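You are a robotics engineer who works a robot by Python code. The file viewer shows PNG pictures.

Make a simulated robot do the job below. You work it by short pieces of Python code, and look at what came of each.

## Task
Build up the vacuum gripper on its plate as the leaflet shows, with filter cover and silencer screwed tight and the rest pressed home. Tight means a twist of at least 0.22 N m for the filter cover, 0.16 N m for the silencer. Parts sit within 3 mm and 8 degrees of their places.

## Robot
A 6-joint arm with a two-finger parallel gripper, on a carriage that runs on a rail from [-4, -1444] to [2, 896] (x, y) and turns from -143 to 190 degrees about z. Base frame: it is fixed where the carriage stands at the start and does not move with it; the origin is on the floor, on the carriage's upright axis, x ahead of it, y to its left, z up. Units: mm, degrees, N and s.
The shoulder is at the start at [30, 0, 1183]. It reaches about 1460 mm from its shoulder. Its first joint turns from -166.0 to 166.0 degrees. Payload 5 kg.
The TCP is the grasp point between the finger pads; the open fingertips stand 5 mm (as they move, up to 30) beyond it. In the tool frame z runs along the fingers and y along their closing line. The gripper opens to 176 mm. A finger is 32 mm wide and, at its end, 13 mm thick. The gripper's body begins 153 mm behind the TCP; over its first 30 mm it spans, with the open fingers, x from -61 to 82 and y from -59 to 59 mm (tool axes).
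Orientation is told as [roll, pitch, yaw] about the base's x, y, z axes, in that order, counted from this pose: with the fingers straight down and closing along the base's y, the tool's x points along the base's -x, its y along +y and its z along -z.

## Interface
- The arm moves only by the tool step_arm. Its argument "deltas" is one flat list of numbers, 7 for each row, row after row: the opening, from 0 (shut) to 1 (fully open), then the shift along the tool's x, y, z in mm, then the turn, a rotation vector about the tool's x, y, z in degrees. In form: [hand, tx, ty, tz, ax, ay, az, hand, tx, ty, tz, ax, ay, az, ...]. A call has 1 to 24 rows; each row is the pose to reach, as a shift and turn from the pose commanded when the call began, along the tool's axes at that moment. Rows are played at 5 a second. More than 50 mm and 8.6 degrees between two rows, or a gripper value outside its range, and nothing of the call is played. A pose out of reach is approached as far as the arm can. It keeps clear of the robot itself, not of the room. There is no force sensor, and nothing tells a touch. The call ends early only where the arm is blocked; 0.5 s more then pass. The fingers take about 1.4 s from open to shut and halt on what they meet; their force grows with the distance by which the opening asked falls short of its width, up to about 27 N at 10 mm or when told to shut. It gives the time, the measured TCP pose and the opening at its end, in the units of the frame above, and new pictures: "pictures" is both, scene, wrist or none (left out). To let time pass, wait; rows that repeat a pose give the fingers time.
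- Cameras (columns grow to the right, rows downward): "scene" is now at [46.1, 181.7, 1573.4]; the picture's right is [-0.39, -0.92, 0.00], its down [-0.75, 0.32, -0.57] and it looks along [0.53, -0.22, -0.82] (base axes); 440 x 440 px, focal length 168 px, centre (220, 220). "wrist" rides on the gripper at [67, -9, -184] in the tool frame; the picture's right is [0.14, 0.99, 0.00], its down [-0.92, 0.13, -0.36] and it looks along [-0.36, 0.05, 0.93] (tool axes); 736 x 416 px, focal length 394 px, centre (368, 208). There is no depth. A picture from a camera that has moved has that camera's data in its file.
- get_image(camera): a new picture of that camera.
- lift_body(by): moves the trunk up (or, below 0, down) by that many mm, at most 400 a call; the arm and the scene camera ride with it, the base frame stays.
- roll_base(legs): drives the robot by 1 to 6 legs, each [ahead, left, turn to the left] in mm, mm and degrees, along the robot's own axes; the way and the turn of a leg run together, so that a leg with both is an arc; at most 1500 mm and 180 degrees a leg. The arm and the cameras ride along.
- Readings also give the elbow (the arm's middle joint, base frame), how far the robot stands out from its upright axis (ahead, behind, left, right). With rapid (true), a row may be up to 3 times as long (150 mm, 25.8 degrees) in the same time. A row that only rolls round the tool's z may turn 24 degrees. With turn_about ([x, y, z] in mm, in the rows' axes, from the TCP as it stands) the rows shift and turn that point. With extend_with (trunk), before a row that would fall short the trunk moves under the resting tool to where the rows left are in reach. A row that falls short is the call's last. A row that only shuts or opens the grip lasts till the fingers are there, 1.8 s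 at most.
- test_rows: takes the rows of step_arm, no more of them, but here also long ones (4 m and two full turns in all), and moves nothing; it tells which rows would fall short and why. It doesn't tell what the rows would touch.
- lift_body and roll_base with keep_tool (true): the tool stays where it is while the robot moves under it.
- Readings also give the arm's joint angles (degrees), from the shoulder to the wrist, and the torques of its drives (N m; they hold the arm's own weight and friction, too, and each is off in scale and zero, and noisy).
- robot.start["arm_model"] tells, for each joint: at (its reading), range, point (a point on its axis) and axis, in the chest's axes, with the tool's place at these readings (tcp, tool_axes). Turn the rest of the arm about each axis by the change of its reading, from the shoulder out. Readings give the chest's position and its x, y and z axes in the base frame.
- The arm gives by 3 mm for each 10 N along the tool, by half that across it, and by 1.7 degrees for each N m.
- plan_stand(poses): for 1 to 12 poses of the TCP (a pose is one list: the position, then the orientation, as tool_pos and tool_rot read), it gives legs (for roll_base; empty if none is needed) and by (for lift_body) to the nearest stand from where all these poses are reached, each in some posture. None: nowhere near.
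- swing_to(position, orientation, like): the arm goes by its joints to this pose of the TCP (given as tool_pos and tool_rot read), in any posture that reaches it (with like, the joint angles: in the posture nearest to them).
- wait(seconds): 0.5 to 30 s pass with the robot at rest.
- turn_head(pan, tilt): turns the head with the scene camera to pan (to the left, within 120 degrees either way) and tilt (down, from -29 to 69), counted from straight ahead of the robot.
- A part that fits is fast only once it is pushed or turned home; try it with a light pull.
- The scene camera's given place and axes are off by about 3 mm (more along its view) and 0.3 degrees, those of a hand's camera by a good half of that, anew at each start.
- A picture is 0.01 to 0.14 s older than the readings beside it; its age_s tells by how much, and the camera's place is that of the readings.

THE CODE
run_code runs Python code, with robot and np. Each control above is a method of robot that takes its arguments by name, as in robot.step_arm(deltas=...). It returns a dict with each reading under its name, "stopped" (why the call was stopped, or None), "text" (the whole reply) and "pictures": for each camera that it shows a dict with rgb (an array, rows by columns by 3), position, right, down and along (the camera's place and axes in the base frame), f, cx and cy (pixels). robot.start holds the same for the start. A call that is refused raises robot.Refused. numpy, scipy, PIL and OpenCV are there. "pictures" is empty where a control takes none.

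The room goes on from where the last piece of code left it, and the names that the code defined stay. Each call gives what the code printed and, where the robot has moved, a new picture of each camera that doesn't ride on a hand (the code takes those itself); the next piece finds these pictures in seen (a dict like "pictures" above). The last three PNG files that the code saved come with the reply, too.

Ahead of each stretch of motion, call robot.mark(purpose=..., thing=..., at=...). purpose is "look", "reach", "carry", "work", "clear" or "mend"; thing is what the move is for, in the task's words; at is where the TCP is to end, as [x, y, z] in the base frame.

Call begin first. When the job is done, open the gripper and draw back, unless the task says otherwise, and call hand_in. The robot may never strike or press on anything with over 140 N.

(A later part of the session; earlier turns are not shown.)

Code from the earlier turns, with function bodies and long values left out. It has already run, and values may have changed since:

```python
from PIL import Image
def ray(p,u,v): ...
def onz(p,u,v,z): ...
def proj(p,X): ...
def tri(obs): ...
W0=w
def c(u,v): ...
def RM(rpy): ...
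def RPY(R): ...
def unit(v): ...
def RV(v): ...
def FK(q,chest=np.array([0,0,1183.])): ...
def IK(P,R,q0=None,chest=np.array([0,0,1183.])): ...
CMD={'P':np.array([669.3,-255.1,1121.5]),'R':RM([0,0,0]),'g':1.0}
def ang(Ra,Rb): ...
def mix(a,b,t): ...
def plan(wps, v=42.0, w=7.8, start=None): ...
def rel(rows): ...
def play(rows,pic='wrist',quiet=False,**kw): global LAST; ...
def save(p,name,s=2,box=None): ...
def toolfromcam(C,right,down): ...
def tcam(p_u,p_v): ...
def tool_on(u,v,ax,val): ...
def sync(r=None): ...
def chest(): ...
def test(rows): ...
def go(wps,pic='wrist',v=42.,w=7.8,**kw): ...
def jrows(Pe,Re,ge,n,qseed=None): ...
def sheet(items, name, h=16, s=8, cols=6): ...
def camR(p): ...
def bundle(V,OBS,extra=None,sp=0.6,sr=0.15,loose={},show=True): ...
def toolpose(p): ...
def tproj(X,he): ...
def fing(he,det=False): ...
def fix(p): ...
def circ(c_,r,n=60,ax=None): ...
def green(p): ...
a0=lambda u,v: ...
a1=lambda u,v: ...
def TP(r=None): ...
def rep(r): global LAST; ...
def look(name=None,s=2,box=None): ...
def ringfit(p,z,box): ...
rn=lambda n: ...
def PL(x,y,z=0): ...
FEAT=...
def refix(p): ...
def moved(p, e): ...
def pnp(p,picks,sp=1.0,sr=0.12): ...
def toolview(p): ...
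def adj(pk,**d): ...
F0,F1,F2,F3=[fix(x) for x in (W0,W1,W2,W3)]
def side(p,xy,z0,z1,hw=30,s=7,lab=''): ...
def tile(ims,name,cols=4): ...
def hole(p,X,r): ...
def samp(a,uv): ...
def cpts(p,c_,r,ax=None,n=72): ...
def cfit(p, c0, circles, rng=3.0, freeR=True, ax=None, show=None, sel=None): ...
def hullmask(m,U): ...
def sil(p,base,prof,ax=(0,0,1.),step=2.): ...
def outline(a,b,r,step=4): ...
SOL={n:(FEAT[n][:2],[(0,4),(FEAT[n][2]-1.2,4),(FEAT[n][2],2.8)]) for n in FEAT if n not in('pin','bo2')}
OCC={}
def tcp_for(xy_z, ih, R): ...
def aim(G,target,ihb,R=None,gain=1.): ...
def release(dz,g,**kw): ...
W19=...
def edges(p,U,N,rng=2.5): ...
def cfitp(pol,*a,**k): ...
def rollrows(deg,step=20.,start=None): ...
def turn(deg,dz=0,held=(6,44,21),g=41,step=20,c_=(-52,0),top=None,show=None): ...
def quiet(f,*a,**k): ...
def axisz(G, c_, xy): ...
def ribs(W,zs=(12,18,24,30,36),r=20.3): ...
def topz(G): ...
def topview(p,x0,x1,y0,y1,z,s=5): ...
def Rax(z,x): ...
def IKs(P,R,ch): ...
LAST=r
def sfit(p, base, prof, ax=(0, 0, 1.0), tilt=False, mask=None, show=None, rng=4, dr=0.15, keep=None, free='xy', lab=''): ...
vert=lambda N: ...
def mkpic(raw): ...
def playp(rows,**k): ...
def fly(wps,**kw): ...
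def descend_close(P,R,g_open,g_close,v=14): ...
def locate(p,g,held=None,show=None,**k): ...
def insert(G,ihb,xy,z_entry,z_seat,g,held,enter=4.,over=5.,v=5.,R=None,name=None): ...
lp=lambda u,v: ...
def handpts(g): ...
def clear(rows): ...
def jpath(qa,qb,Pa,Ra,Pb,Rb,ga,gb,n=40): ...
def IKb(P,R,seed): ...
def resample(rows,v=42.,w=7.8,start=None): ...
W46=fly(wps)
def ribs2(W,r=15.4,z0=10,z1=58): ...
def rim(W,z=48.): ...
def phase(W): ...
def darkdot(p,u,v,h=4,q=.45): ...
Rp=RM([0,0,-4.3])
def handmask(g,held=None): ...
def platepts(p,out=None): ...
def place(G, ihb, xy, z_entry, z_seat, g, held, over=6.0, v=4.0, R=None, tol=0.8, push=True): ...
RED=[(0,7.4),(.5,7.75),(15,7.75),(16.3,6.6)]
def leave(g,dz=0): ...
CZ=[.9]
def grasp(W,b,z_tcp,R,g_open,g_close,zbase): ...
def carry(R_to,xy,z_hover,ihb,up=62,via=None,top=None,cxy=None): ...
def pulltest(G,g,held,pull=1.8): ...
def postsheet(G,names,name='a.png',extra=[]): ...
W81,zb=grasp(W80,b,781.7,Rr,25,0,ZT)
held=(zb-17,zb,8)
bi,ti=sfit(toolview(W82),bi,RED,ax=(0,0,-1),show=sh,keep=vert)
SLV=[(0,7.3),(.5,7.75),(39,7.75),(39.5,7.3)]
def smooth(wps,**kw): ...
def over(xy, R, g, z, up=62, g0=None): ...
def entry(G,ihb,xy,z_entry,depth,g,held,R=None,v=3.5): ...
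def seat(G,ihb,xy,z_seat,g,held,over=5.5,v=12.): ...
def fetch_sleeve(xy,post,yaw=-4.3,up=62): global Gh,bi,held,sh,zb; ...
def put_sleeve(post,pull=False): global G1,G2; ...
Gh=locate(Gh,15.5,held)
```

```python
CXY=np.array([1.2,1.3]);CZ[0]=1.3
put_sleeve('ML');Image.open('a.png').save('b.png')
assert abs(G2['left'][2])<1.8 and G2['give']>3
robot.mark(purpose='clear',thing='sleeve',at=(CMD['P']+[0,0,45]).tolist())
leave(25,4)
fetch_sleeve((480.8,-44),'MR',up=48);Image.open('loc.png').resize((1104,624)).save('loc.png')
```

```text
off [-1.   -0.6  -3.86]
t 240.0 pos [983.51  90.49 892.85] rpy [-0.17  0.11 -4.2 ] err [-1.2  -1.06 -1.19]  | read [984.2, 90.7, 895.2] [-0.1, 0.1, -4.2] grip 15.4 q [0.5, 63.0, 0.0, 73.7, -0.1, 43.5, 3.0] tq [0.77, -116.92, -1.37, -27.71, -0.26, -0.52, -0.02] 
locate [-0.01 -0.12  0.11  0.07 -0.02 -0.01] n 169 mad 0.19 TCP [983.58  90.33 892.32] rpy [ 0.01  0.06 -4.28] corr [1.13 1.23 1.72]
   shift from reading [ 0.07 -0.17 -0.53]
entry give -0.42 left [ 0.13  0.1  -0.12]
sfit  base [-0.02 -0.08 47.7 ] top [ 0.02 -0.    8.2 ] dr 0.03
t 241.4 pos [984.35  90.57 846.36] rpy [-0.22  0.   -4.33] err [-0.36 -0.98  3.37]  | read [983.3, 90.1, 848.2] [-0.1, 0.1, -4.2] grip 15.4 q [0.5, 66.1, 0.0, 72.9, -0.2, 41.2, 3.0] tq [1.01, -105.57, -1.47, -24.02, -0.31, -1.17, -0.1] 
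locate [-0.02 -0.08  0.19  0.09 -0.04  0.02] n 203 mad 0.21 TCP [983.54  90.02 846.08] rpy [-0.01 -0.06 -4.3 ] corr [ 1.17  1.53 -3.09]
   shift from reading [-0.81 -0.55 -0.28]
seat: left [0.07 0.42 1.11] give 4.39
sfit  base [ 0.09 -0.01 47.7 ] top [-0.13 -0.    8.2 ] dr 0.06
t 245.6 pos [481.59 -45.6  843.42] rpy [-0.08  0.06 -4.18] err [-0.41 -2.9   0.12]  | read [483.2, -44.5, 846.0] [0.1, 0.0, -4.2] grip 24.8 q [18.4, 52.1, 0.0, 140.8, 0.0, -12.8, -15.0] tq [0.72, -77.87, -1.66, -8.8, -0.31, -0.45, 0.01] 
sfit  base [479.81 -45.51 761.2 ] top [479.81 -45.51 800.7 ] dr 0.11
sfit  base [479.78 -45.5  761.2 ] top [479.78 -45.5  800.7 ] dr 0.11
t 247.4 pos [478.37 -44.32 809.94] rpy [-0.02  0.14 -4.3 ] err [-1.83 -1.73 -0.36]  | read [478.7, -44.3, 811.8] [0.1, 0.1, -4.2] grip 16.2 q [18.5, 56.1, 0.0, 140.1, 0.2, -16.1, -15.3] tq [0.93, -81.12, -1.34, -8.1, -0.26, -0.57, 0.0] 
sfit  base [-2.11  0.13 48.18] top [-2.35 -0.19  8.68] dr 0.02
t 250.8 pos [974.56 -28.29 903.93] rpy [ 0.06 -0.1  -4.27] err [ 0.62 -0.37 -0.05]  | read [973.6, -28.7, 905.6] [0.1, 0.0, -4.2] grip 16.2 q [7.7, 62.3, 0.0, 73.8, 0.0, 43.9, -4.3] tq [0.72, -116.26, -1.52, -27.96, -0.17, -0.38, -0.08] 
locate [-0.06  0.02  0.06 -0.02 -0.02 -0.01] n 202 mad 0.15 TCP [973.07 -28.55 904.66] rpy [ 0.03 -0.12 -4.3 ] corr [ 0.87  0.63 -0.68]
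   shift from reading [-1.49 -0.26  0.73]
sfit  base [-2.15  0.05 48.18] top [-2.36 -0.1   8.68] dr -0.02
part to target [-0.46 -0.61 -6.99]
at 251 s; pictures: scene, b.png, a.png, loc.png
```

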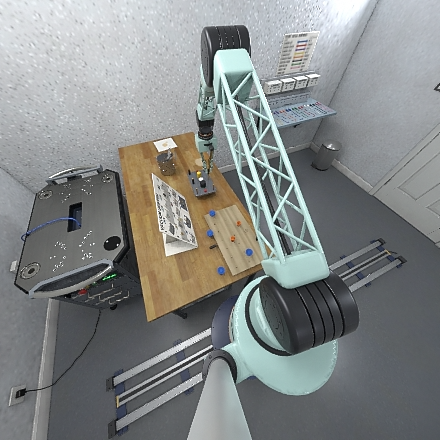

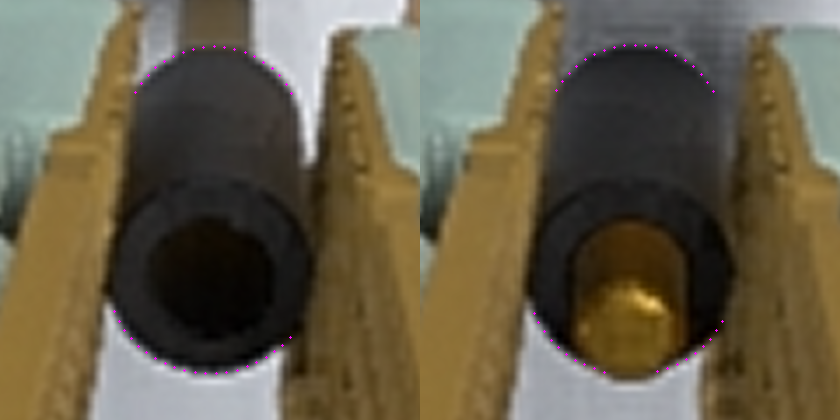

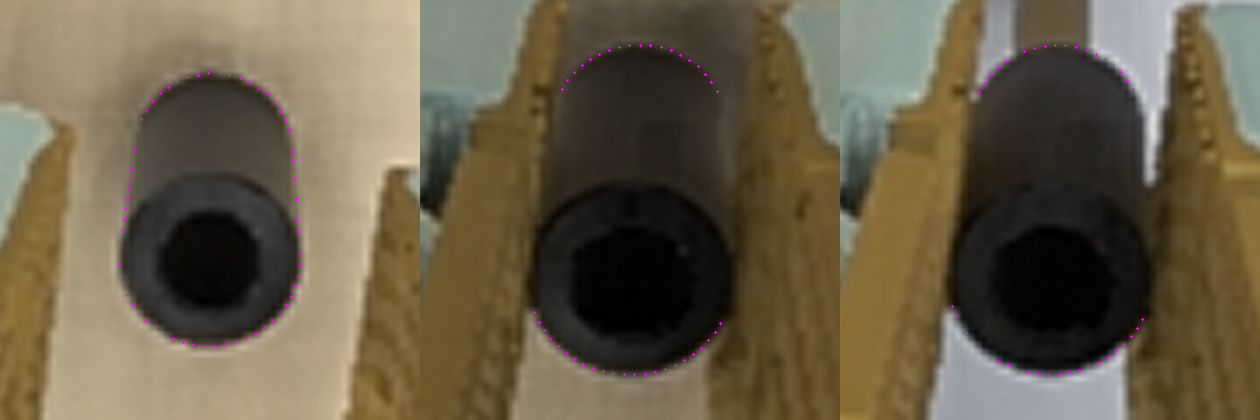

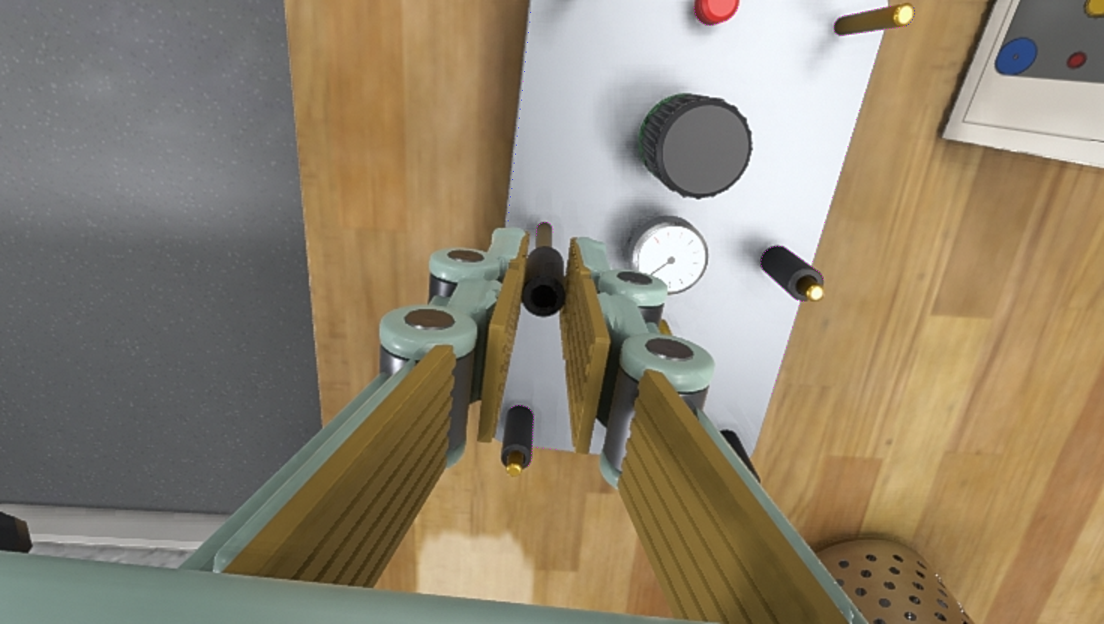

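```python
def entry(G,ihb,xy,z_entry,depth,g,held,R=None,v=3.5):
    cm=CMD['P']-G['P'];d=PL(*xy,z_entry)-(G['P']+G['R']@ihb);print('off',d)
    if np.linalg.norm(d[:2])>4: raise RuntimeError('far off')
    CZ[0]=.7*cm[2]+.3*CZ[0]
    cp=np.r_[.6*cm[:2]+.4*CXY,cm[2]];Pa=G['P']+d+cp+[0,0,1.2]
    W=playp(plan([(Pa,R,None,6),(Pa-[0,0,depth+1.2],R,None,v)]));G1=locate(W,g,held);G1['c0']=CZ[0]
    G1['give']=CZ[0]-(CMD['P']-G1['P'])[2];print('entry give %.2f'%G1['give'],'left',PL(*xy,z_entry-depth)-(G1['P']+G1['R']@ihb))
    if G1['give']<1: CZ[0]=.5*CZ[0]+.5*(CMD['P']-G1['P'])[2]
    return G1
put_sleeve('MR');Image.open('a.png').save('b.png')
assert abs(G2['left'][2])<1.8 and G2['give']>3
robot.mark(purpose='clear',thing='sleeve',at=(CMD['P']+[0,0,45]).tolist())
leave(25,4)
print(IKb([402,-112,880],Rp,LAST['joint angles']),IKb([402,-112,845],Rp,LAST['joint angles']))
fetch_sleeve((401.5,-112),'NR',up=48);Image.open('loc.png').resize((1104,624)).save('loc.png')
```

```text
off [-0.46 -0.61 -6.99]
t 251.6 pos [971.95 -28.84 891.64] rpy [ 0.04  0.14 -4.22] err [-1.66 -0.58 -0.35]  | read [973.9, -29.9, 893.4] [0.0, 0.2, -4.2] grip 16.2 q [7.7, 63.1, 0.0, 73.7, 0.0, 43.4, -4.3] tq [0.9, -116.25, -1.32, -28.02, -0.26, -0.5, 0.04] 
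locate [-0.05  0.02  0.02 -0.01 -0.01 -0.01] n 212 mad 0.15 TCP [972.57 -29.25 892.09] rpy [ 0.02  0.11 -4.3 ] corr [ 1.04  0.99 -0.1 ]
   shift from reading [ 0.62 -0.41  0.45]
entry give 0.01 left [0.23 0.09 0.59]
sfit  base [-2.16  0.06 48.18] top [-2.35 -0.1   8.68] dr -0.01
t 253.0 pos [972.83 -29.47 847.9 ] rpy [-0.29 -0.12 -4.23] err [-0.78 -1.21  5.81]  | read [972.5, -29.4, 849.0] [-0.3, -0.1, -4.2] grip 16.2 q [7.7, 65.9, 0.0, 73.2, -0.3, 40.9, -4.1] tq [1.94, -100.94, -1.29, -22.55, -0.16, -1.54, -0.05] 
locate [-0.06  0.01 -0.06  0.01 -0.04 -0.02] n 233 mad 0.14 TCP [972.21 -29.44 848.3 ] rpy [-0.23 -0.21 -4.31] corr [ 1.4   1.18 -6.21]
   shift from reading [-0.61  0.03  0.4 ]
seat: left [ 0.34  0.5  -0.63] give 6.12
sfit  base [-1.81  0.03 48.18] top [-2.69 -0.09  8.69] dr -0.10
[ 30.51  48.66   0.   146.88   0.   -15.54 -27.1 ] [ 30.51  53.08   0.   146.05   0.   -19.12 -27.1 ]
t 257.8 pos [ 401.33 -112.34  840.62] rpy [ 0.13  0.   -4.26] err [-1.37 -1.64 -1.29]  | read [401.3, -113.2, 843.0] [0.1, 0.0, -4.2] grip 24.5 q [30.6, 53.4, 0.0, 145.9, -0.3, -19.3, -26.9] tq [1.07, -78.68, -1.46, -6.83, -0.36, -0.37, 0.01] 
sfit  base [ 401.5  -111.56  761.2 ] top [ 401.5  -111.56  800.7 ] dr 0.09
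sfit  base [ 401.5  -111.56  761.2 ] top [ 401.5  -111.56  800.7 ] dr 0.09
t 259.6 pos [ 402.63 -110.66  807.71] rpy [-0.04 -0.01 -4.25] err [-0.24 -0.74 -1.2 ]  | read [403.0, -111.2, 810.5] [0.0, 0.1, -4.2] grip 15.7 q [30.2, 57.4, 0.0, 144.8, 0.0, -22.1, -26.9] tq [1.1, -79.62, -1.27, -6.09, -0.11, -0.4, -0.03] 
sfit  base [ 0.67 -0.32 47.28] top [0.43 0.1  7.79] dr 0.09
t 262.9 pos [866.16 -20.87 900.  ] rpy [ 0.08 -0.07 -4.23] err [-0.88 -1.16 -1.69]  | read [866.4, -20.8, 902.6] [0.0, 0.1, -4.2] grip 15.7 q [8.3, 55.7, 0.0, 92.7, 0.1, 31.6, -5.0] tq [1.21, -107.52, -1.52, -25.31, -0.16, -0.33, -0.08] 
locate [-0.03  0.09  0.08 -0.04  0.01 -0.03] n 233 mad 0.21 TCP [865.64 -20.56 900.38] rpy [-0.01 -0.07 -4.33] corr [1.4  0.84 1.3 ]
   shift from reading [-0.52  0.32  0.39]
sfit  base [ 0.61 -0.21 47.28] top [0.43 0.08 7.78] dr 0.06
part to target [ 0.08 -0.56 -3.6 ]
at 263 s; pictures: scene, b.png, a.png, loc.png
```

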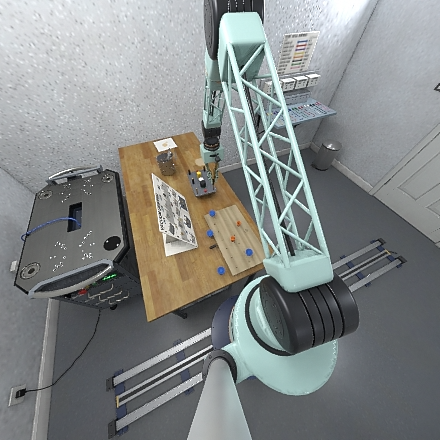

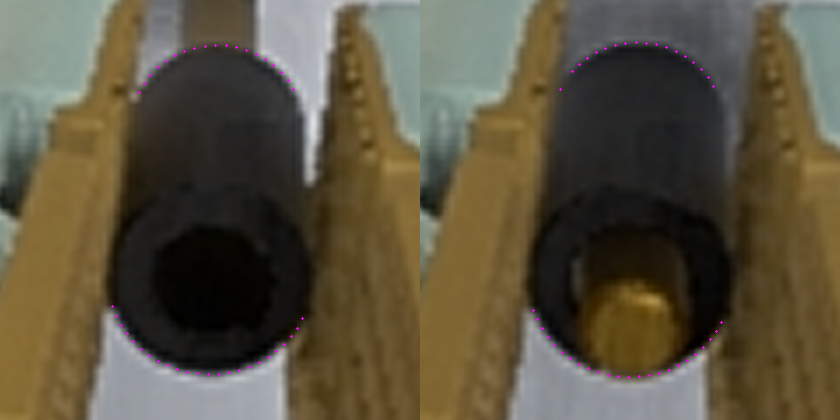

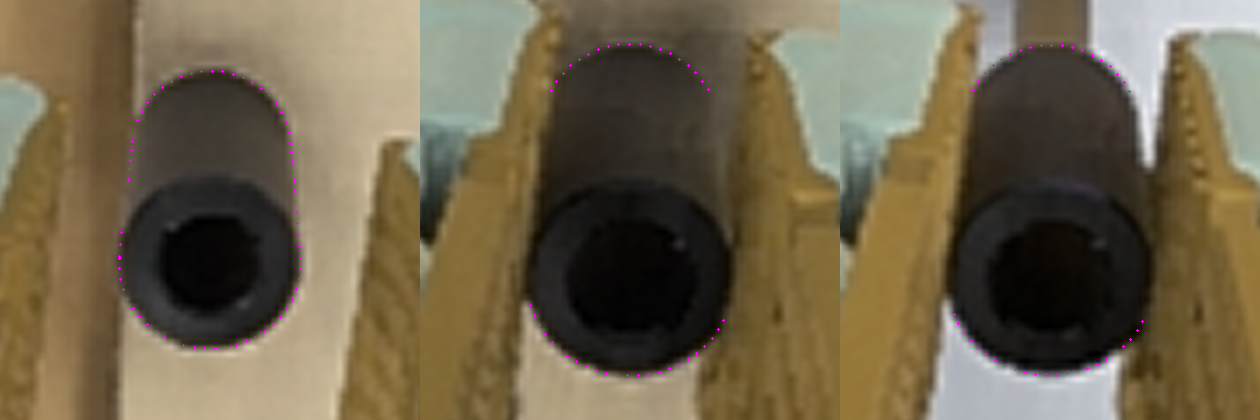

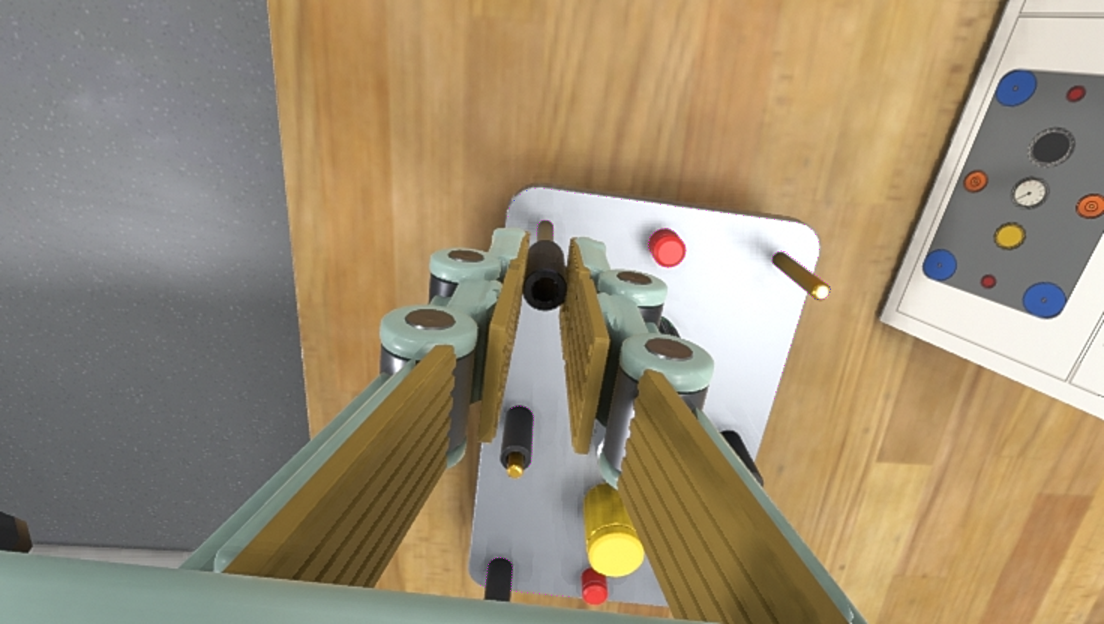

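```python
put_sleeve('NR');Image.open('a.png').save('b.png')
assert abs(G2['left'][2])<1.8 and G2['give']>3
sh=[];FF=[]
for p_ in (F3,W19,W46):
    FF.append(sfit(p_,[470,133.8,757.3],SLV,ax=(-.04,1,0),tilt=True,show=sh,rng=5,free='xy'))
sheet(sh,'a.png',h=42,s=5)
c45=np.sqrt(.5);RF=Rax([0,c45,-c45],[0,-1,0])
print('pick',IKs([469,135,785],RF,chest()))
for psi in (-60,-40,-20,0,30,60):
    Rq=RV([0,0,psi+90])@RV([-90,0,0])@RF;P=PL(-110,60,30)-Rq@[10,0,22]
    print(psi,round(ang(RF,Rq)),IKs(P,Rq,chest()),clear([(P,Rq,25/176)]))
```

```text
off [ 0.08 -0.56 -3.6 ]
t 263.8 pos [865.17 -20.51 891.94] rpy [ 0.2  -0.   -4.27] err [-1.87 -0.42 -1.15]  | read [864.7, -21.7, 893.5] [0.2, 0.1, -4.2] grip 15.7 q [8.4, 56.3, 0.0, 92.6, 0.3, 31.2, -5.3] tq [2.39, -107.51, -1.37, -23.89, -0.41, -0.33, -0.07] 
locate [-0.04  0.1   0.03 -0.05 -0.02 -0.01] n 219 mad 0.24 TCP [865.31 -21.1  891.89] rpy [ 0.06 -0.09 -4.28] corr [1.72 1.01 1.2 ]
   shift from reading [ 0.14 -0.59 -0.05]
entry give -0.31 left [ 0.38 -0.07 -0.11]
sfit  base [ 0.64 -0.17 47.28] top [0.45 0.03 7.78] dr -0.02
t 265.2 pos [866.51 -21.52 846.42] rpy [-0.    0.15 -4.17] err [-0.52 -1.43  4.1 ]  | read [864.8, -21.3, 847.4] [0.1, 0.2, -4.2] grip 15.7 q [8.3, 59.7, 0.0, 91.7, 0.1, 28.8, -5.0] tq [1.55, -96.05, -1.12, -22.02, -0.29, -1.0, -0.04] 
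locate [-0.01  0.    0.02 -0.01 -0.01  0.  ] n 231 mad 0.21 TCP [865.69 -21.33 846.66] rpy [-0.04  0.11 -4.14] corr [ 1.34  1.24 -4.34]
   shift from reading [-0.82  0.19  0.24]
seat: left [0.17 0.24 0.12] give 5.38
sfit  base [ 0.69 -0.09 47.28] top [0.35 0.04 7.78] dr 0.04
sfit  base [468.92 131.24 757.3 ] top [466.67 170.68 757.5 ] dr -0.09
sfit  base [469.67 132.09 757.3 ] top [467.35 171.52 757.75] dr -0.08
sfit  base [469.85 132.64 757.3 ] top [467.18 172.03 756.23] dr 0.01
pick [[26.0, 69.0, 0.0, 133.0, -92.0, -39.0, -32.0], [26.0, 69.0, 0.0, 133.0, 88.0, 39.0, 148.0]]
-60 94 [[-16.0, 64.0, 0.0, 104.0, -92.0, 43.0, -17.0], [-16.0, 64.0, 0.0, 104.0, 88.0, -43.0, 163.0]] (np.float64(-14.4), np.float64(806.2))
-40 100 [[-13.0, 63.0, 0.0, 115.0, -125.0, 44.0, -3.0]] (np.float64(27.0), np.float64(806.2))
-20 109 [[-7.0, 62.0, 0.0, 122.0, -155.0, 49.0, 3.0]] (np.float64(72.6), np.float64(806.2))
0 120 [] (np.float64(89.2), np.float64(806.2))
30 139 [[13.0, 62.0, 0.0, 118.0, 137.0, 45.0, -1.0]] (np.float64(99.1), np.float64(806.2))
60 159 [[19.0, 65.0, 0.0, 103.0, 88.0, 44.0, 18.0], [19.0, 65.0, 0.0, 103.0, -92.0, -44.0, -162.0]] (np.float64(105.5), np.float64(806.2))
at 265 s; pictures: scene, b.png, a.png
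```

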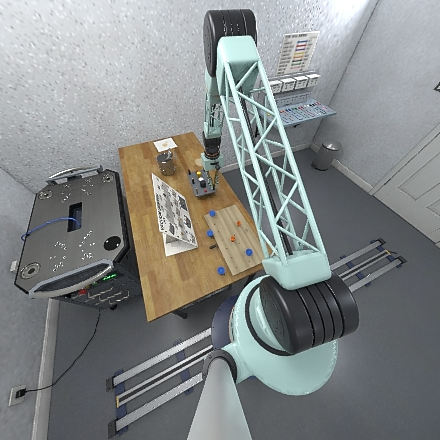

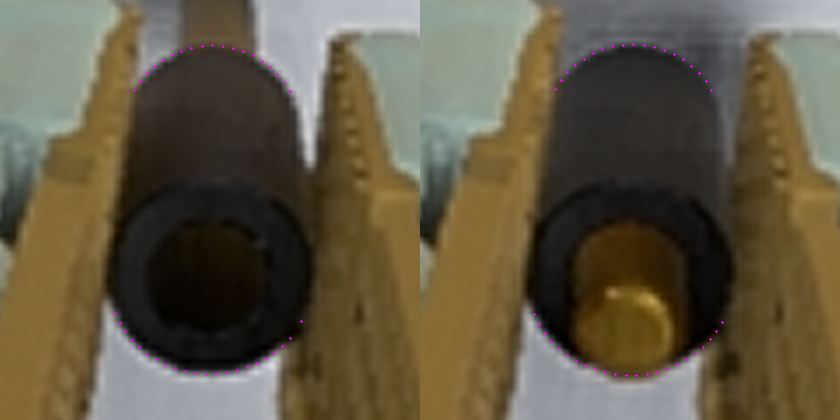

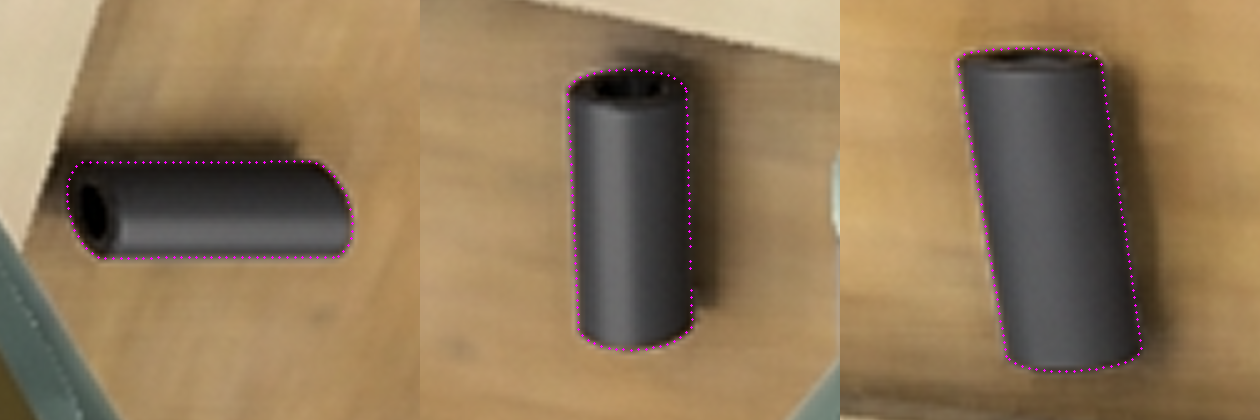

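```python
robot.mark(purpose='clear',thing='sleeve',at=(CMD['P']+[0,0,45]).tolist())
leave(25,4)
aF=unit([467.2-469.6,171.6-132.2,0]);F0e=np.array([469.6,132.2,757.3])
RF=Rax(aF*c45+[0,0,-c45],-aF);PF=F0e+aF*(11-7.8);PF[2]=780.9
Ph=PF+[0,0,24]+np.r_[CXY,CZ[0]]
wps=[(CMD['P']+[0,0,48],Rp,25),(Ph+[25,-12,62],RF,26),(Ph,RF,26)]
rows=smooth(wps,w=8.2,rad=25);q=LAST['joint angles']
for x in rows: q=IKb(x[0],x[1],q);print(x[0],clear([x]),q.round())
print(test(rows))
```

```text
[866.81 -20.   872.86] (np.float64(209.1), np.float64(844.8)) [ 8. 58.  0. 92.  0. 30. -5.]
[843.45 -10.9  892.65] (np.float64(211.8), np.float64(863.0)) [  9.  55.   0.  98.   6.  26. -17.]
[814.99   0.2  890.63] (np.float64(202.5), np.float64(859.2)) [ 10.  53.   0. 104.  18.  21. -36.]
[786.52  11.3  888.61] (np.float64(193.7), np.float64(855.6)) [ 11.  52.   0. 109.  35.  18. -61.]
[758.05  22.39 886.58] (np.float64(185.2), np.float64(852.2)) [ 13.  52.   0. 113.  54.  17. -89.]
[729.59  33.49 884.56] (np.float64(177.3), np.float64(849.1)) [  14.   51.    0.  117.   70.   19. -113.]
[701.12  44.58 882.54] (np.float64(169.8), np.float64(846.4)) [  16.   52.    0.  121.   79.   22. -131.]
[672.66  55.68 880.52] (np.float64(162.7), np.float64(844.0)) [  17.   52.    0.  123.   84.   26. -146.]
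[644.19  66.78 878.49] (np.float64(156.1), np.float64(841.9)) [  19.   53.    0.  126.   85.   29. -157.]
[615.72  77.87 876.47] (np.float64(149.9), np.float64(840.1)) [  20.   54.    0.  128.   85.   32. -166.]
Traceback (most recent call last):
  File "code114", line 9, in <module>
    for x in rows: q=IKb(x[0],x[1],q);print(x[0],clear([x]),q.round())
                     ~~~^^^^^^^^^^^^^
  File "code72", line 11, in IKb
    Hd=RV([0,0,LAST['robot x, y, heading'][2]]);q,ok=IK(Hd.T@(np.array(P,float)-chest()),Hd.T@R,q0=np.array(seed,float),chest=np.zeros(3));assert ok,q;return q
                                                                                                                                                  ^^
AssertionError: [  21.51   55.18    0.    129.23   83.15   35.02 -174.56]
at 266 s; pictures: scene
```

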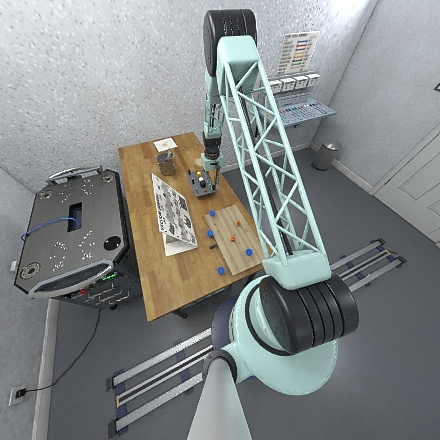

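```python
Rup=RM([0,0,93.5])
wps=[(CMD['P']+[0,0,48],Rp,25),([505,128,868],RM([0,0,85]),26),(Ph+[3,-3,20],RF,26),(Ph,RF,26)]
rows=smooth(wps,w=8.2,rad=14);q=LAST['joint angles']
for x in rows: q=IKb(x[0],x[1],q);print(x[0],clear([x]),q.round())
ok=test(rows);print(ok)
```

```text
[867.03 -20.09 872.33] (np.float64(208.9), np.float64(844.3)) [ 8. 58.  0. 92.  0. 30. -5.]
[845.9  -11.44 892.79] (np.float64(212.5), np.float64(864.8)) [  8.  55.   0.  96.   0.  29. -10.]
[813.87   1.66 890.46] (np.float64(201.7), np.float64(862.5)) [  7.  54.   0. 101.   0.  25. -17.]
[781.85  14.76 888.13] (np.float64(191.4), np.float64(860.1)) [  7.  53.   0. 106.   0.  22. -24.]
[749.82  27.86 885.8 ] (np.float64(181.7), np.float64(857.8)) [  6.  52.   0. 111.   0.  18. -31.]
[717.8   40.96 883.47] (np.float64(172.4), np.float64(855.5)) [  5.  51.   0. 115.   0.  14. -39.]
[685.77  54.06 881.14] (np.float64(163.6), np.float64(853.1)) [  4.  50.   0. 119.   0.  11. -46.]
[653.75  67.16 878.82] (np.float64(155.4), np.float64(850.8)) [  3.  49.   0. 124.   0.   7. -53.]
[621.72  80.26 876.49] (np.float64(147.6), np.float64(848.5)) [  2.  49.   0. 128.   0.   3. -59.]
[589.7   93.36 874.16] (np.float64(140.3), np.float64(846.2)) [  1.  49.   0. 132.  -0.  -0. -66.]
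[557.67 106.46 871.83] (np.float64(133.4), np.float64(843.8)) [ -0.  49.   0. 136.  -0.  -4. -73.]
[525.65 119.55 869.5 ] (np.float64(126.9), np.float64(841.5)) [ -2.  49.   0. 139.   0.  -9. -79.]
[503.91 127.73 863.94] (np.float64(118.7), np.float64(834.5)) [  1.  50.   0. 142. -21. -13. -66.]
[496.52 129.54 856.63] (np.float64(111.9), np.float64(825.4)) [  6.  52.   0. 142. -45. -17. -50.]
[491.1  130.52 849.37] (np.float64(106.4), np.float64(816.9)) [ 11.  54.   0. 141. -63. -22. -40.]
[485.68 131.5  842.11] (np.float64(101.6), np.float64(809.1)) [ 16.  57.   0. 139. -76. -27. -34.]
[480.23 132.52 834.67] (np.float64(97.3), np.float64(801.7)) [ 20.  60.   0. 137. -88. -32. -29.]
[474.24 134.06 823.65] (np.float64(91.5), np.float64(791.6)) [ 23.  64.   0. 134. -97. -38. -26.]
[471.33 136.17 809.48] (np.float64(83.1), np.float64(777.6)) [ 24.  66.   0. 133. -98. -39. -27.]
[470.61 136.69 805.94] (np.float64(89.7), np.float64(774.1)) [ 24.  67.   0. 133. -98. -39. -27.]
True
at 266 s; pictures: scene
```

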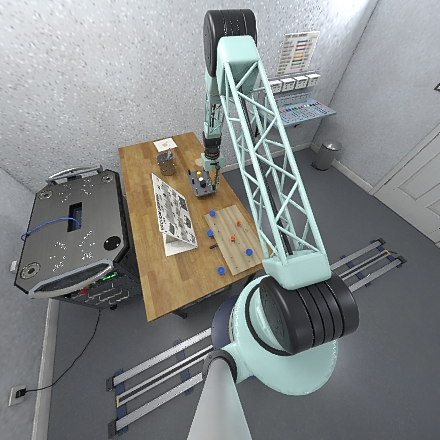

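```python
robot.mark(purpose='reach',thing='sleeve',at=PF.tolist())
W90=playp(rows);save(W90,'w.png');sh=[]
b,t=sfit(W90,F0e,SLV,ax=aF,tilt=True,show=sh,rng=5,mask=handmask(26));sheet(sh,'a.png',h=40,s=8)
```

```text
t 270.8 pos [468.92 137.   806.91] rpy [ -0.15 -44.95  93.68] err [-1.68  0.3   0.97]  | read [468.7, 137.1, 806.0] [-0.2, -44.9, 93.7] grip 26.1 q [24.3, 66.4, 0.0, 132.9, -97.6, -38.7, -28.0] tq [0.28, -86.68, -1.51, -5.54, -0.83, -2.33, -0.03] 
sfit  base [469.6  133.45 757.3 ] top [467.74 172.9  757.9 ] dr 0.04
at 271 s; pictures: scene, w.png, a.png
```

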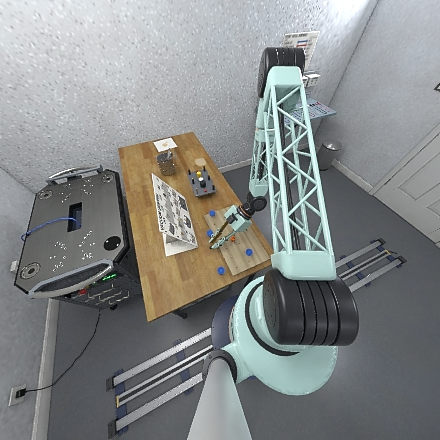

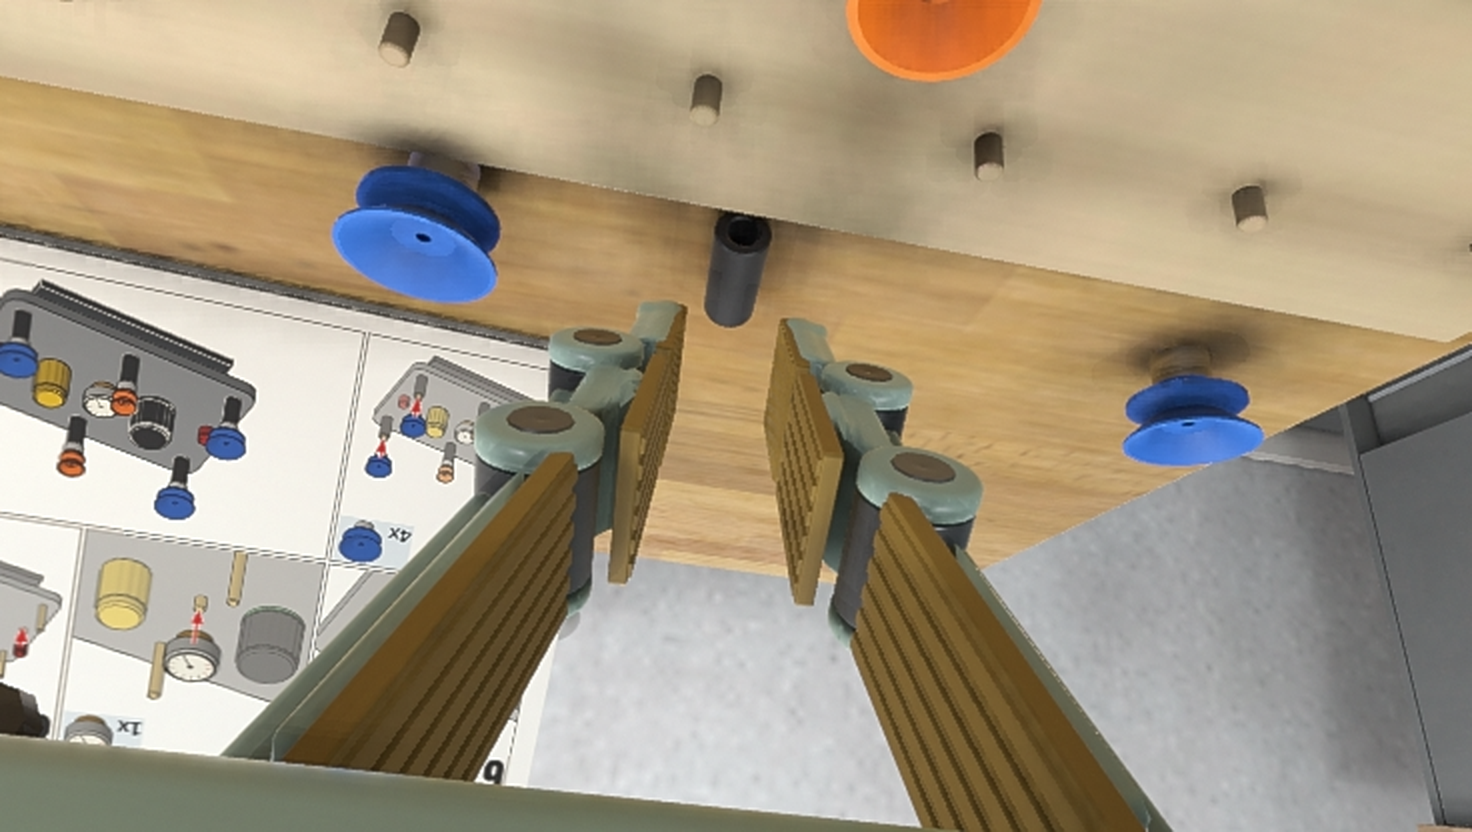

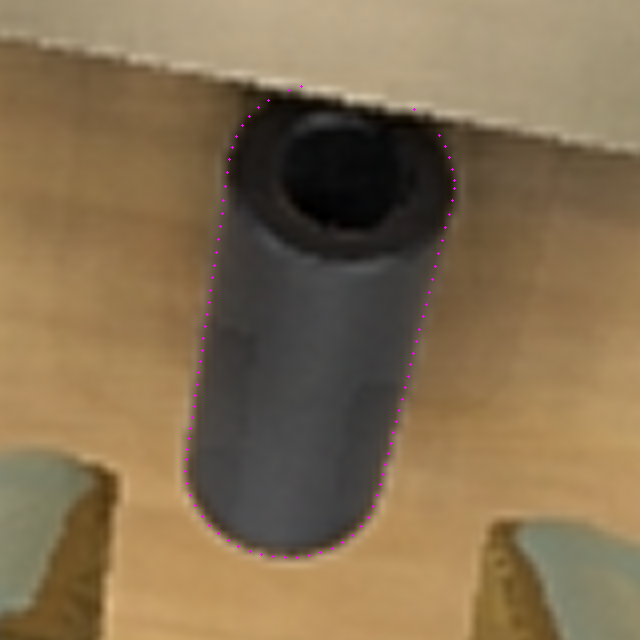

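```python
Pg=CMD['P']+[.5,-1.0,-24.7]
W91=descend_close(Pg,RF,24,0,v=9);sh=[]
# expected pose in the hand
Pt=np.r_[W91['P'][:2],780.9];e_top=RF.T@(F0e-Pt);a_t=RF.T@aF;print(e_top,a_t)
tv=toolview(W91);sheet([(tv,*proj(tv,e_top+a_t*20),'',np.r_[proj(tv,circ(e_top,7.75,30,a_t)),proj(tv,circ(e_top,4.5,20,a_t)),proj(tv,circ(e_top+a_t*39.5,7.75,30,a_t))])],'a.png',h=40,s=9)
```

```text
t 272.6 pos [470.   135.06 781.32] rpy [ -0.17 -45.15  93.76] err [-1.1  -0.63  0.08]  | read [469.9, 134.7, 781.8] [-0.1, -45.0, 93.8] grip 16.0 q [24.4, 68.9, 0.0, 131.3, -97.0, -38.7, -29.1] tq [1.04, -87.72, -1.62, -5.43, -0.85, -2.34, -0.03] 
[18.69  0.58 14.69] [-0.71 -0.    0.71]
at 273 s; pictures: scene, a.png
```

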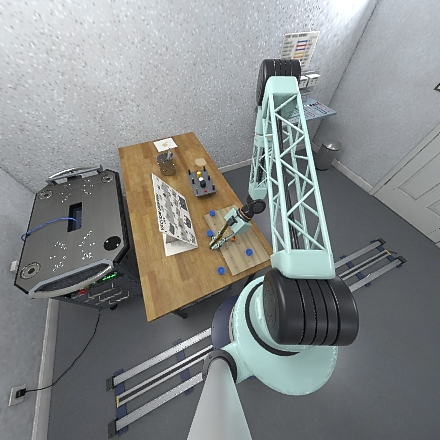

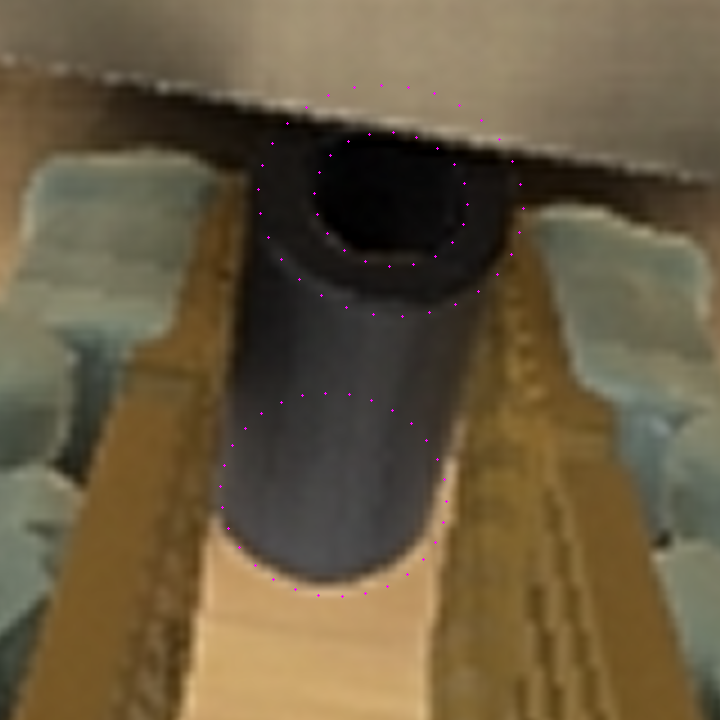

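```python
ihF=e_top+a_t*39.5+[.6,0,.6];ihF[1]=0
psi=-28;Rq=Rax([np.cos(np.radians(psi))*c45,np.sin(np.radians(psi))*c45,-c45],[0,0,1]);print(Rq@a_t)
hov=tcp_for(PL(-110,60,57),ihF,Rq)+np.r_[CXY,CZ[0]]
wps=[(CMD['P']+[0,0,50],RF),([520,122,872],RM([0,0,97])),([690,112,900],RM([0,0,135])),(hov+[-10,3,22],Rq),(hov,Rq)]
rows=smooth(wps,w=8.2,rad=18);q=LAST['joint angles']
for x in rows: q=IKb(x[0],x[1],q);print(x[0],clear([x]),q.round(),'end',x[0]+x[1]@ihF)
print(test(rows))
```

```text
[-0.  0. -1.]
[471.11 135.69 807.68] (np.float64(122.1), np.float64(775.9)) [ 24.  66.   0. 133. -98. -39. -27.] end [468.88 172.3  783.23]
[477.93 133.78 835.29] (np.float64(134.4), np.float64(802.8)) [ 21.  61.   0. 136. -94. -34. -28.] end [475.68 167.48 806.98]
[486.63 131.35 844.18] (np.float64(103.6), np.float64(811.4)) [ 17.  57.   0. 138. -85. -28. -31.] end [484.44 160.77 811.44]
[495.33 128.91 851.43] (np.float64(108.5), np.float64(819.0)) [ 12.  54.   0. 139. -75. -22. -36.] end [493.3  153.48 814.9 ]
[504.02 126.47 858.68] (np.float64(114.1), np.float64(827.2)) [  8.  52.   0. 140. -60. -17. -46.] end [502.26 145.72 819.07]
[514.08 123.97 866.13] (np.float64(120.2), np.float64(836.3)) [  2.  50.   0. 140. -37. -11. -64.] end [512.61 137.53 824.23]
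[535.74 121.1  874.51] (np.float64(125.8), np.float64(846.5)) [ -2.  48.   0. 138.  -1.  -7. -99.] end [534.15 129.69 831.31]
[571.67 118.96 880.51] (np.float64(126.4), np.float64(852.5)) [  -1.   48.    0.  134.   -0.   -2. -108.] end [568.92 127.15 837.29]
[607.59 116.85 886.43] (np.float64(127.2), np.float64(858.4)) [  -1.   48.    0.  130.    0.    3. -116.] end [603.72 124.58 843.21]
[643.5  114.74 892.34] (np.float64(128.5), np.float64(864.3)) [  -1.   48.    0.  125.    0.    7. -124.] end [638.6  121.85 849.13]
[679.76 112.67 898.26] (np.float64(130.0), np.float64(870.2)) [  -1.   48.    0.  121.   -1.   11. -132.] end [674.07 118.91 855.01]
[711.73 112.31 902.3 ] (np.float64(130.1), np.float64(872.4)) [  -3.   48.    0.  120.  -31.    8. -105.] end [709.35 115.35 858.39]
[737.43 112.67 905.01] (np.float64(129.8), np.float64(873.4)) [ -5.  48.   0. 122. -96.   9. -41.] end [739.66 112.26 861.  ]
[763.12 113.04 907.72] (np.float64(127.6), np.float64(875.1)) [  -7.   49.    0.  123. -123.   16.  -15.] end [770.09 109.41 864.36]
[788.81 113.4  910.44] (np.float64(114.8), np.float64(877.4)) [  -9.   50.    0.  123. -132.   24.   -7.] end [800.55 106.86 868.47]
[814.5  113.77 913.15] (np.float64(102.7), np.float64(880.3)) [ -10.   52.    0.  124. -137.   33.   -3.] end [830.96 104.67 873.29]
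[841.93 113.62 912.06] (np.float64(89.0), np.float64(880.1)) [ -11.   55.    0.  123. -140.   43.   -1.] end [862.95 102.38 874.99]
[851.14 111.67 897.78] (np.float64(81.6), np.float64(865.9)) [ -11.   57.    0.  122. -141.   44.   -1.] end [872.61 100.24 861.03]
[853.44 111.18 894.21] (np.float64(79.7), np.float64(862.4)) [ -11.   57.    0.  122. -141.   44.   -1.] end [875.03  99.7  857.54]
True
at 273 s; pictures: scene
```

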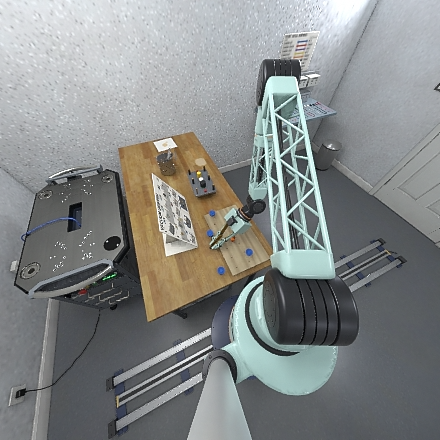

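```python
robot.mark(purpose='carry',thing='sleeve',at=tcp_for(PL(-110,60,0),ihF,Rq).tolist())
W92=playp(rows)
def heldmask(g,b,A,r=9,L=40):
    m=_hm(g);hullmask(m,proj(toolview(W0),np.vstack([circ(b,r,24,A),circ(b-A*L,r,24,A)])));return m
_hm=handmask
def handmask(g,held=None):
    return heldmask(g,*held[1:]) if held is not None and held[0]=='free' else _hm(g,held)
heldF=('free',ihF,a_t)
G92=locate(W92,16,heldF,show='loc.png');sh=[];tv=toolview(W92)
sheet([(tv,*proj(tv,ihF-a_t*20),'',np.r_[proj(tv,circ(ihF-a_t*39.5,7.75,30,a_t)),proj(tv,circ(ihF-a_t*39.5,4.5,20,a_t)),proj(tv,circ(ihF,7.75,30,a_t))])],'a.png',h=45,s=9);_=aim(G92,PL(-110,60,50),ihF)
```

```text
t 278.7 pos [854.94 108.91 895.04] rpy [ -0.51  45.12 151.67] err [ 1.49 -2.27  0.83]  | read [852.7, 109.9, 895.6] [-0.5, 45.2, 151.8] grip 16.0 q [-10.6, 57.0, 0.0, 122.0, -141.9, 44.4, -0.4] tq [0.64, -96.13, -1.35, -16.5, -0.16, 1.13, -0.16] 
locate [ 0.04 -0.01  0.08  0.02  0.02 -0.01] n 320 mad 0.23 TCP [853.6  109.04 894.06] rpy [ -0.53  45.02 151.58] corr [-0.16  2.14  0.15]
   shift from reading [-1.33  0.12 -0.99]
part to target [-1.48  0.65 -7.9 ]
at 279 s; pictures: scene, loc.png, a.png
```

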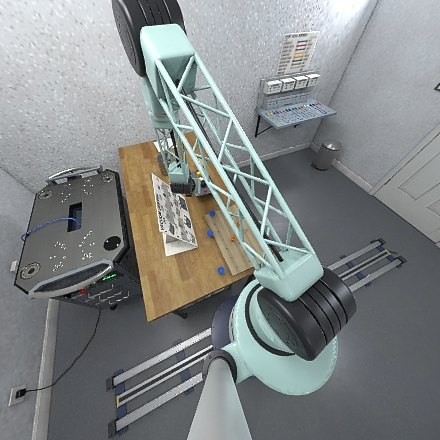

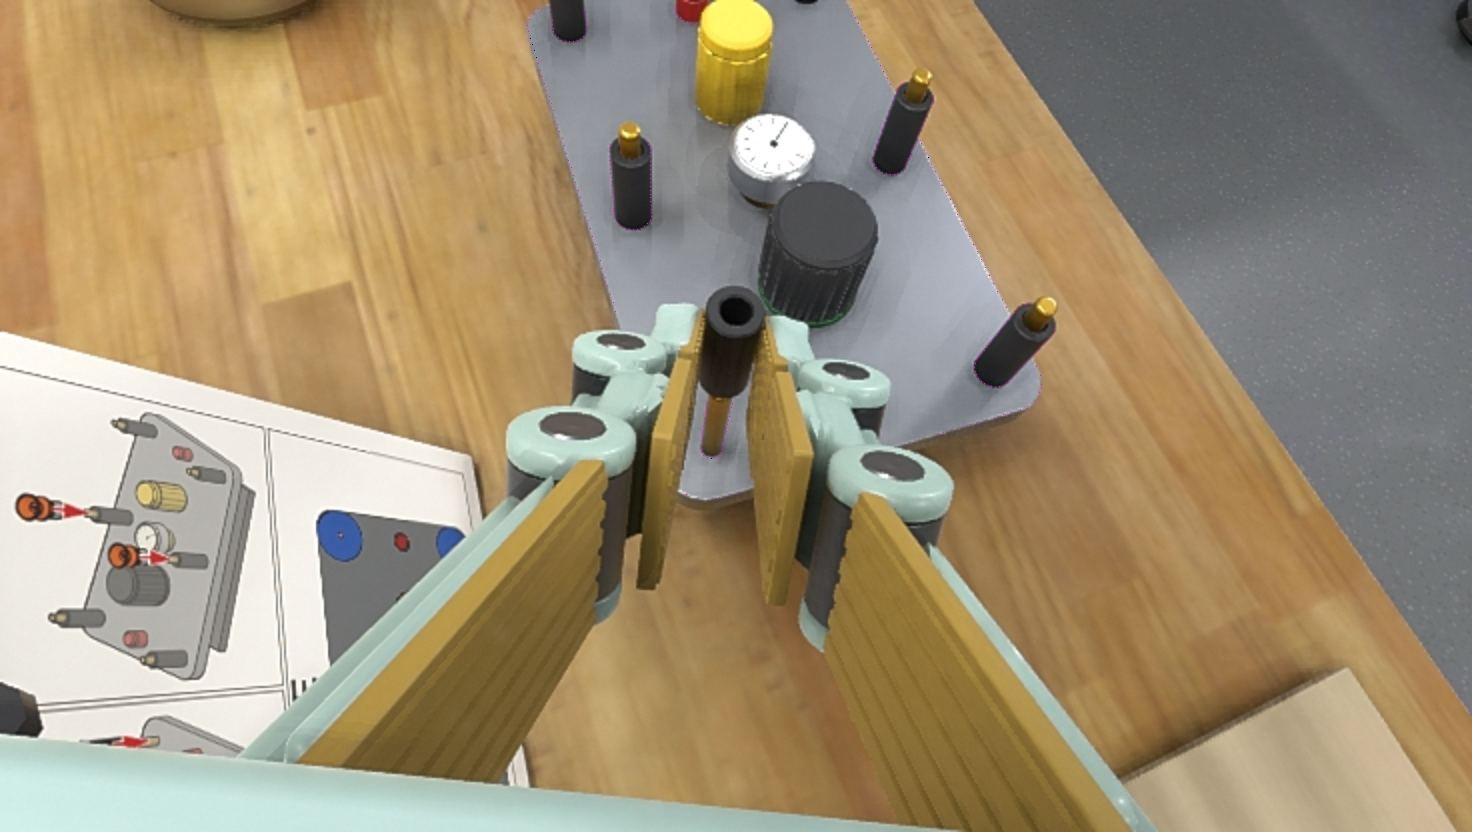

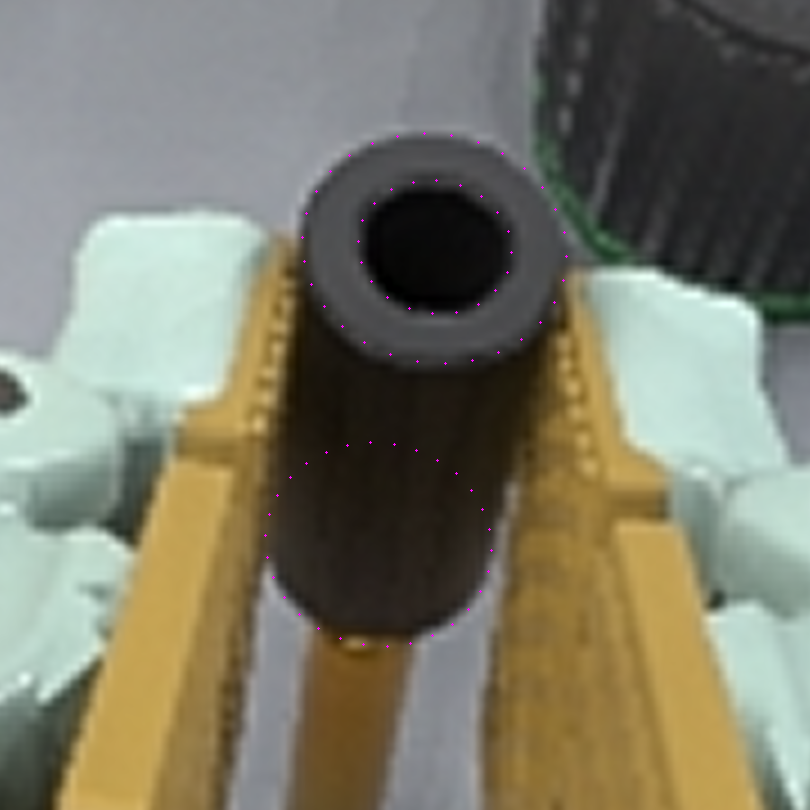

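```python
ihF=ihF+[.25,0,.25];keepC=(CXY.copy(),CZ[0]);CXY=(CMD['P']-G92['P'])[:2]*.8+.2*CXY;CZ[0]=.15
robot.mark(purpose='work',thing='sleeve',at=tcp_for(PL(-110,60,0),ihF,Rq).tolist())
def showF(G):
    tv=toolview(G);return (tv,*proj(tv,ihF-a_t*20),'',np.r_[proj(tv,circ(ihF-a_t*39.5,7.75,30,a_t)),proj(tv,circ(ihF-a_t*39.5,4.5,20,a_t)),proj(tv,circ(ihF,7.75,30,a_t))])
G93=entry(G92,ihF,(-110,60),50,5,16,heldF);sheet([showF(G93)],'a.png',h=45,s=7)
```

```text
off [-1.79  0.82 -7.9 ]
t 279.7 pos [852.9  110.53 880.4 ] rpy [  0.34  44.96 152.12] err [ 1.13 -1.41 -0.91]  | read [852.2, 110.7, 881.7] [0.4, 45.1, 152.2] grip 16.0 q [-10.9, 58.2, 0.0, 121.4, -141.3, 44.7, -0.7] tq [0.69, -95.37, -1.6, -15.35, -0.25, 1.54, 0.01] 
locate [ 0.   -0.03  0.11  0.03  0.02  0.  ] n 291 mad 0.18 TCP [852.08 110.09 881.01] rpy [  0.3   44.9  152.09] corr [-0.32  1.85  0.3 ]
   shift from reading [-0.81 -0.44  0.61]
entry give -0.15 left [-0.01  0.1   0.2 ]
at 280 s; pictures: scene, a.png
```

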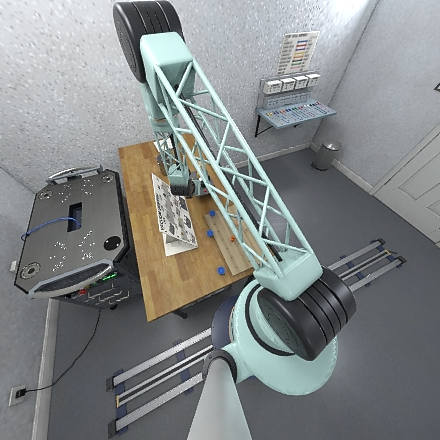

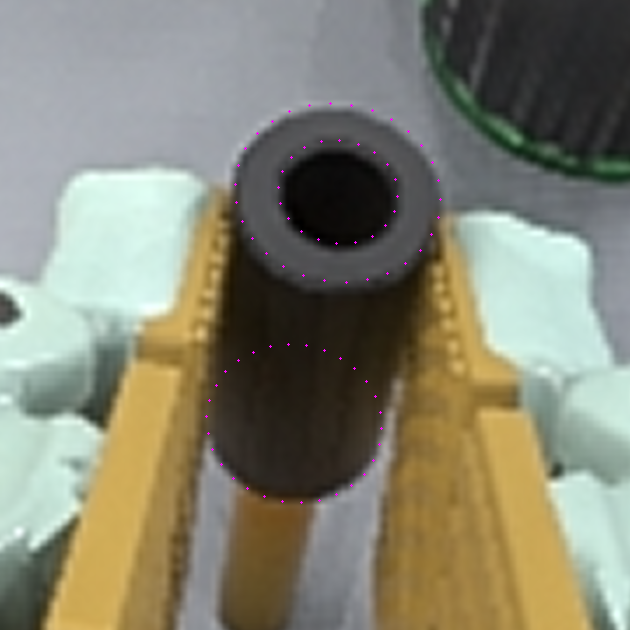

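```python
G94=seat(G93,ihF,(-110,60),0,16,heldF,over=3.8,v=10);sheet([showF(G94)],'a.png',h=45,s=7);save(G94,'w.png',s=1.5)
```

```text
t 281.4 pos [852.49 110.26 836.63] rpy [  0.03  45.55 151.96] err [ 0.72 -1.67  4.  ]  | read [851.8, 111.3, 838.4] [0.1, 45.6, 152.0] grip 16.0 q [-10.9, 62.7, 0.0, 119.9, -143.3, 47.7, 2.1] tq [0.23, -83.17, -1.6, -10.37, 0.33, -1.63, -0.11] 
locate [-0.1  -0.14 -0.04  0.02 -0.01  0.07] n 287 mad 0.17 TCP [851.57 109.73 835.7 ] rpy [ -0.03  45.5  152.11] corr [ 0.2   2.2  -3.07]
   shift from reading [-0.92 -0.53 -0.93]
seat: left [0.05 0.4  0.25] give 3.29
at 281 s; pictures: scene, a.png, w.png
```

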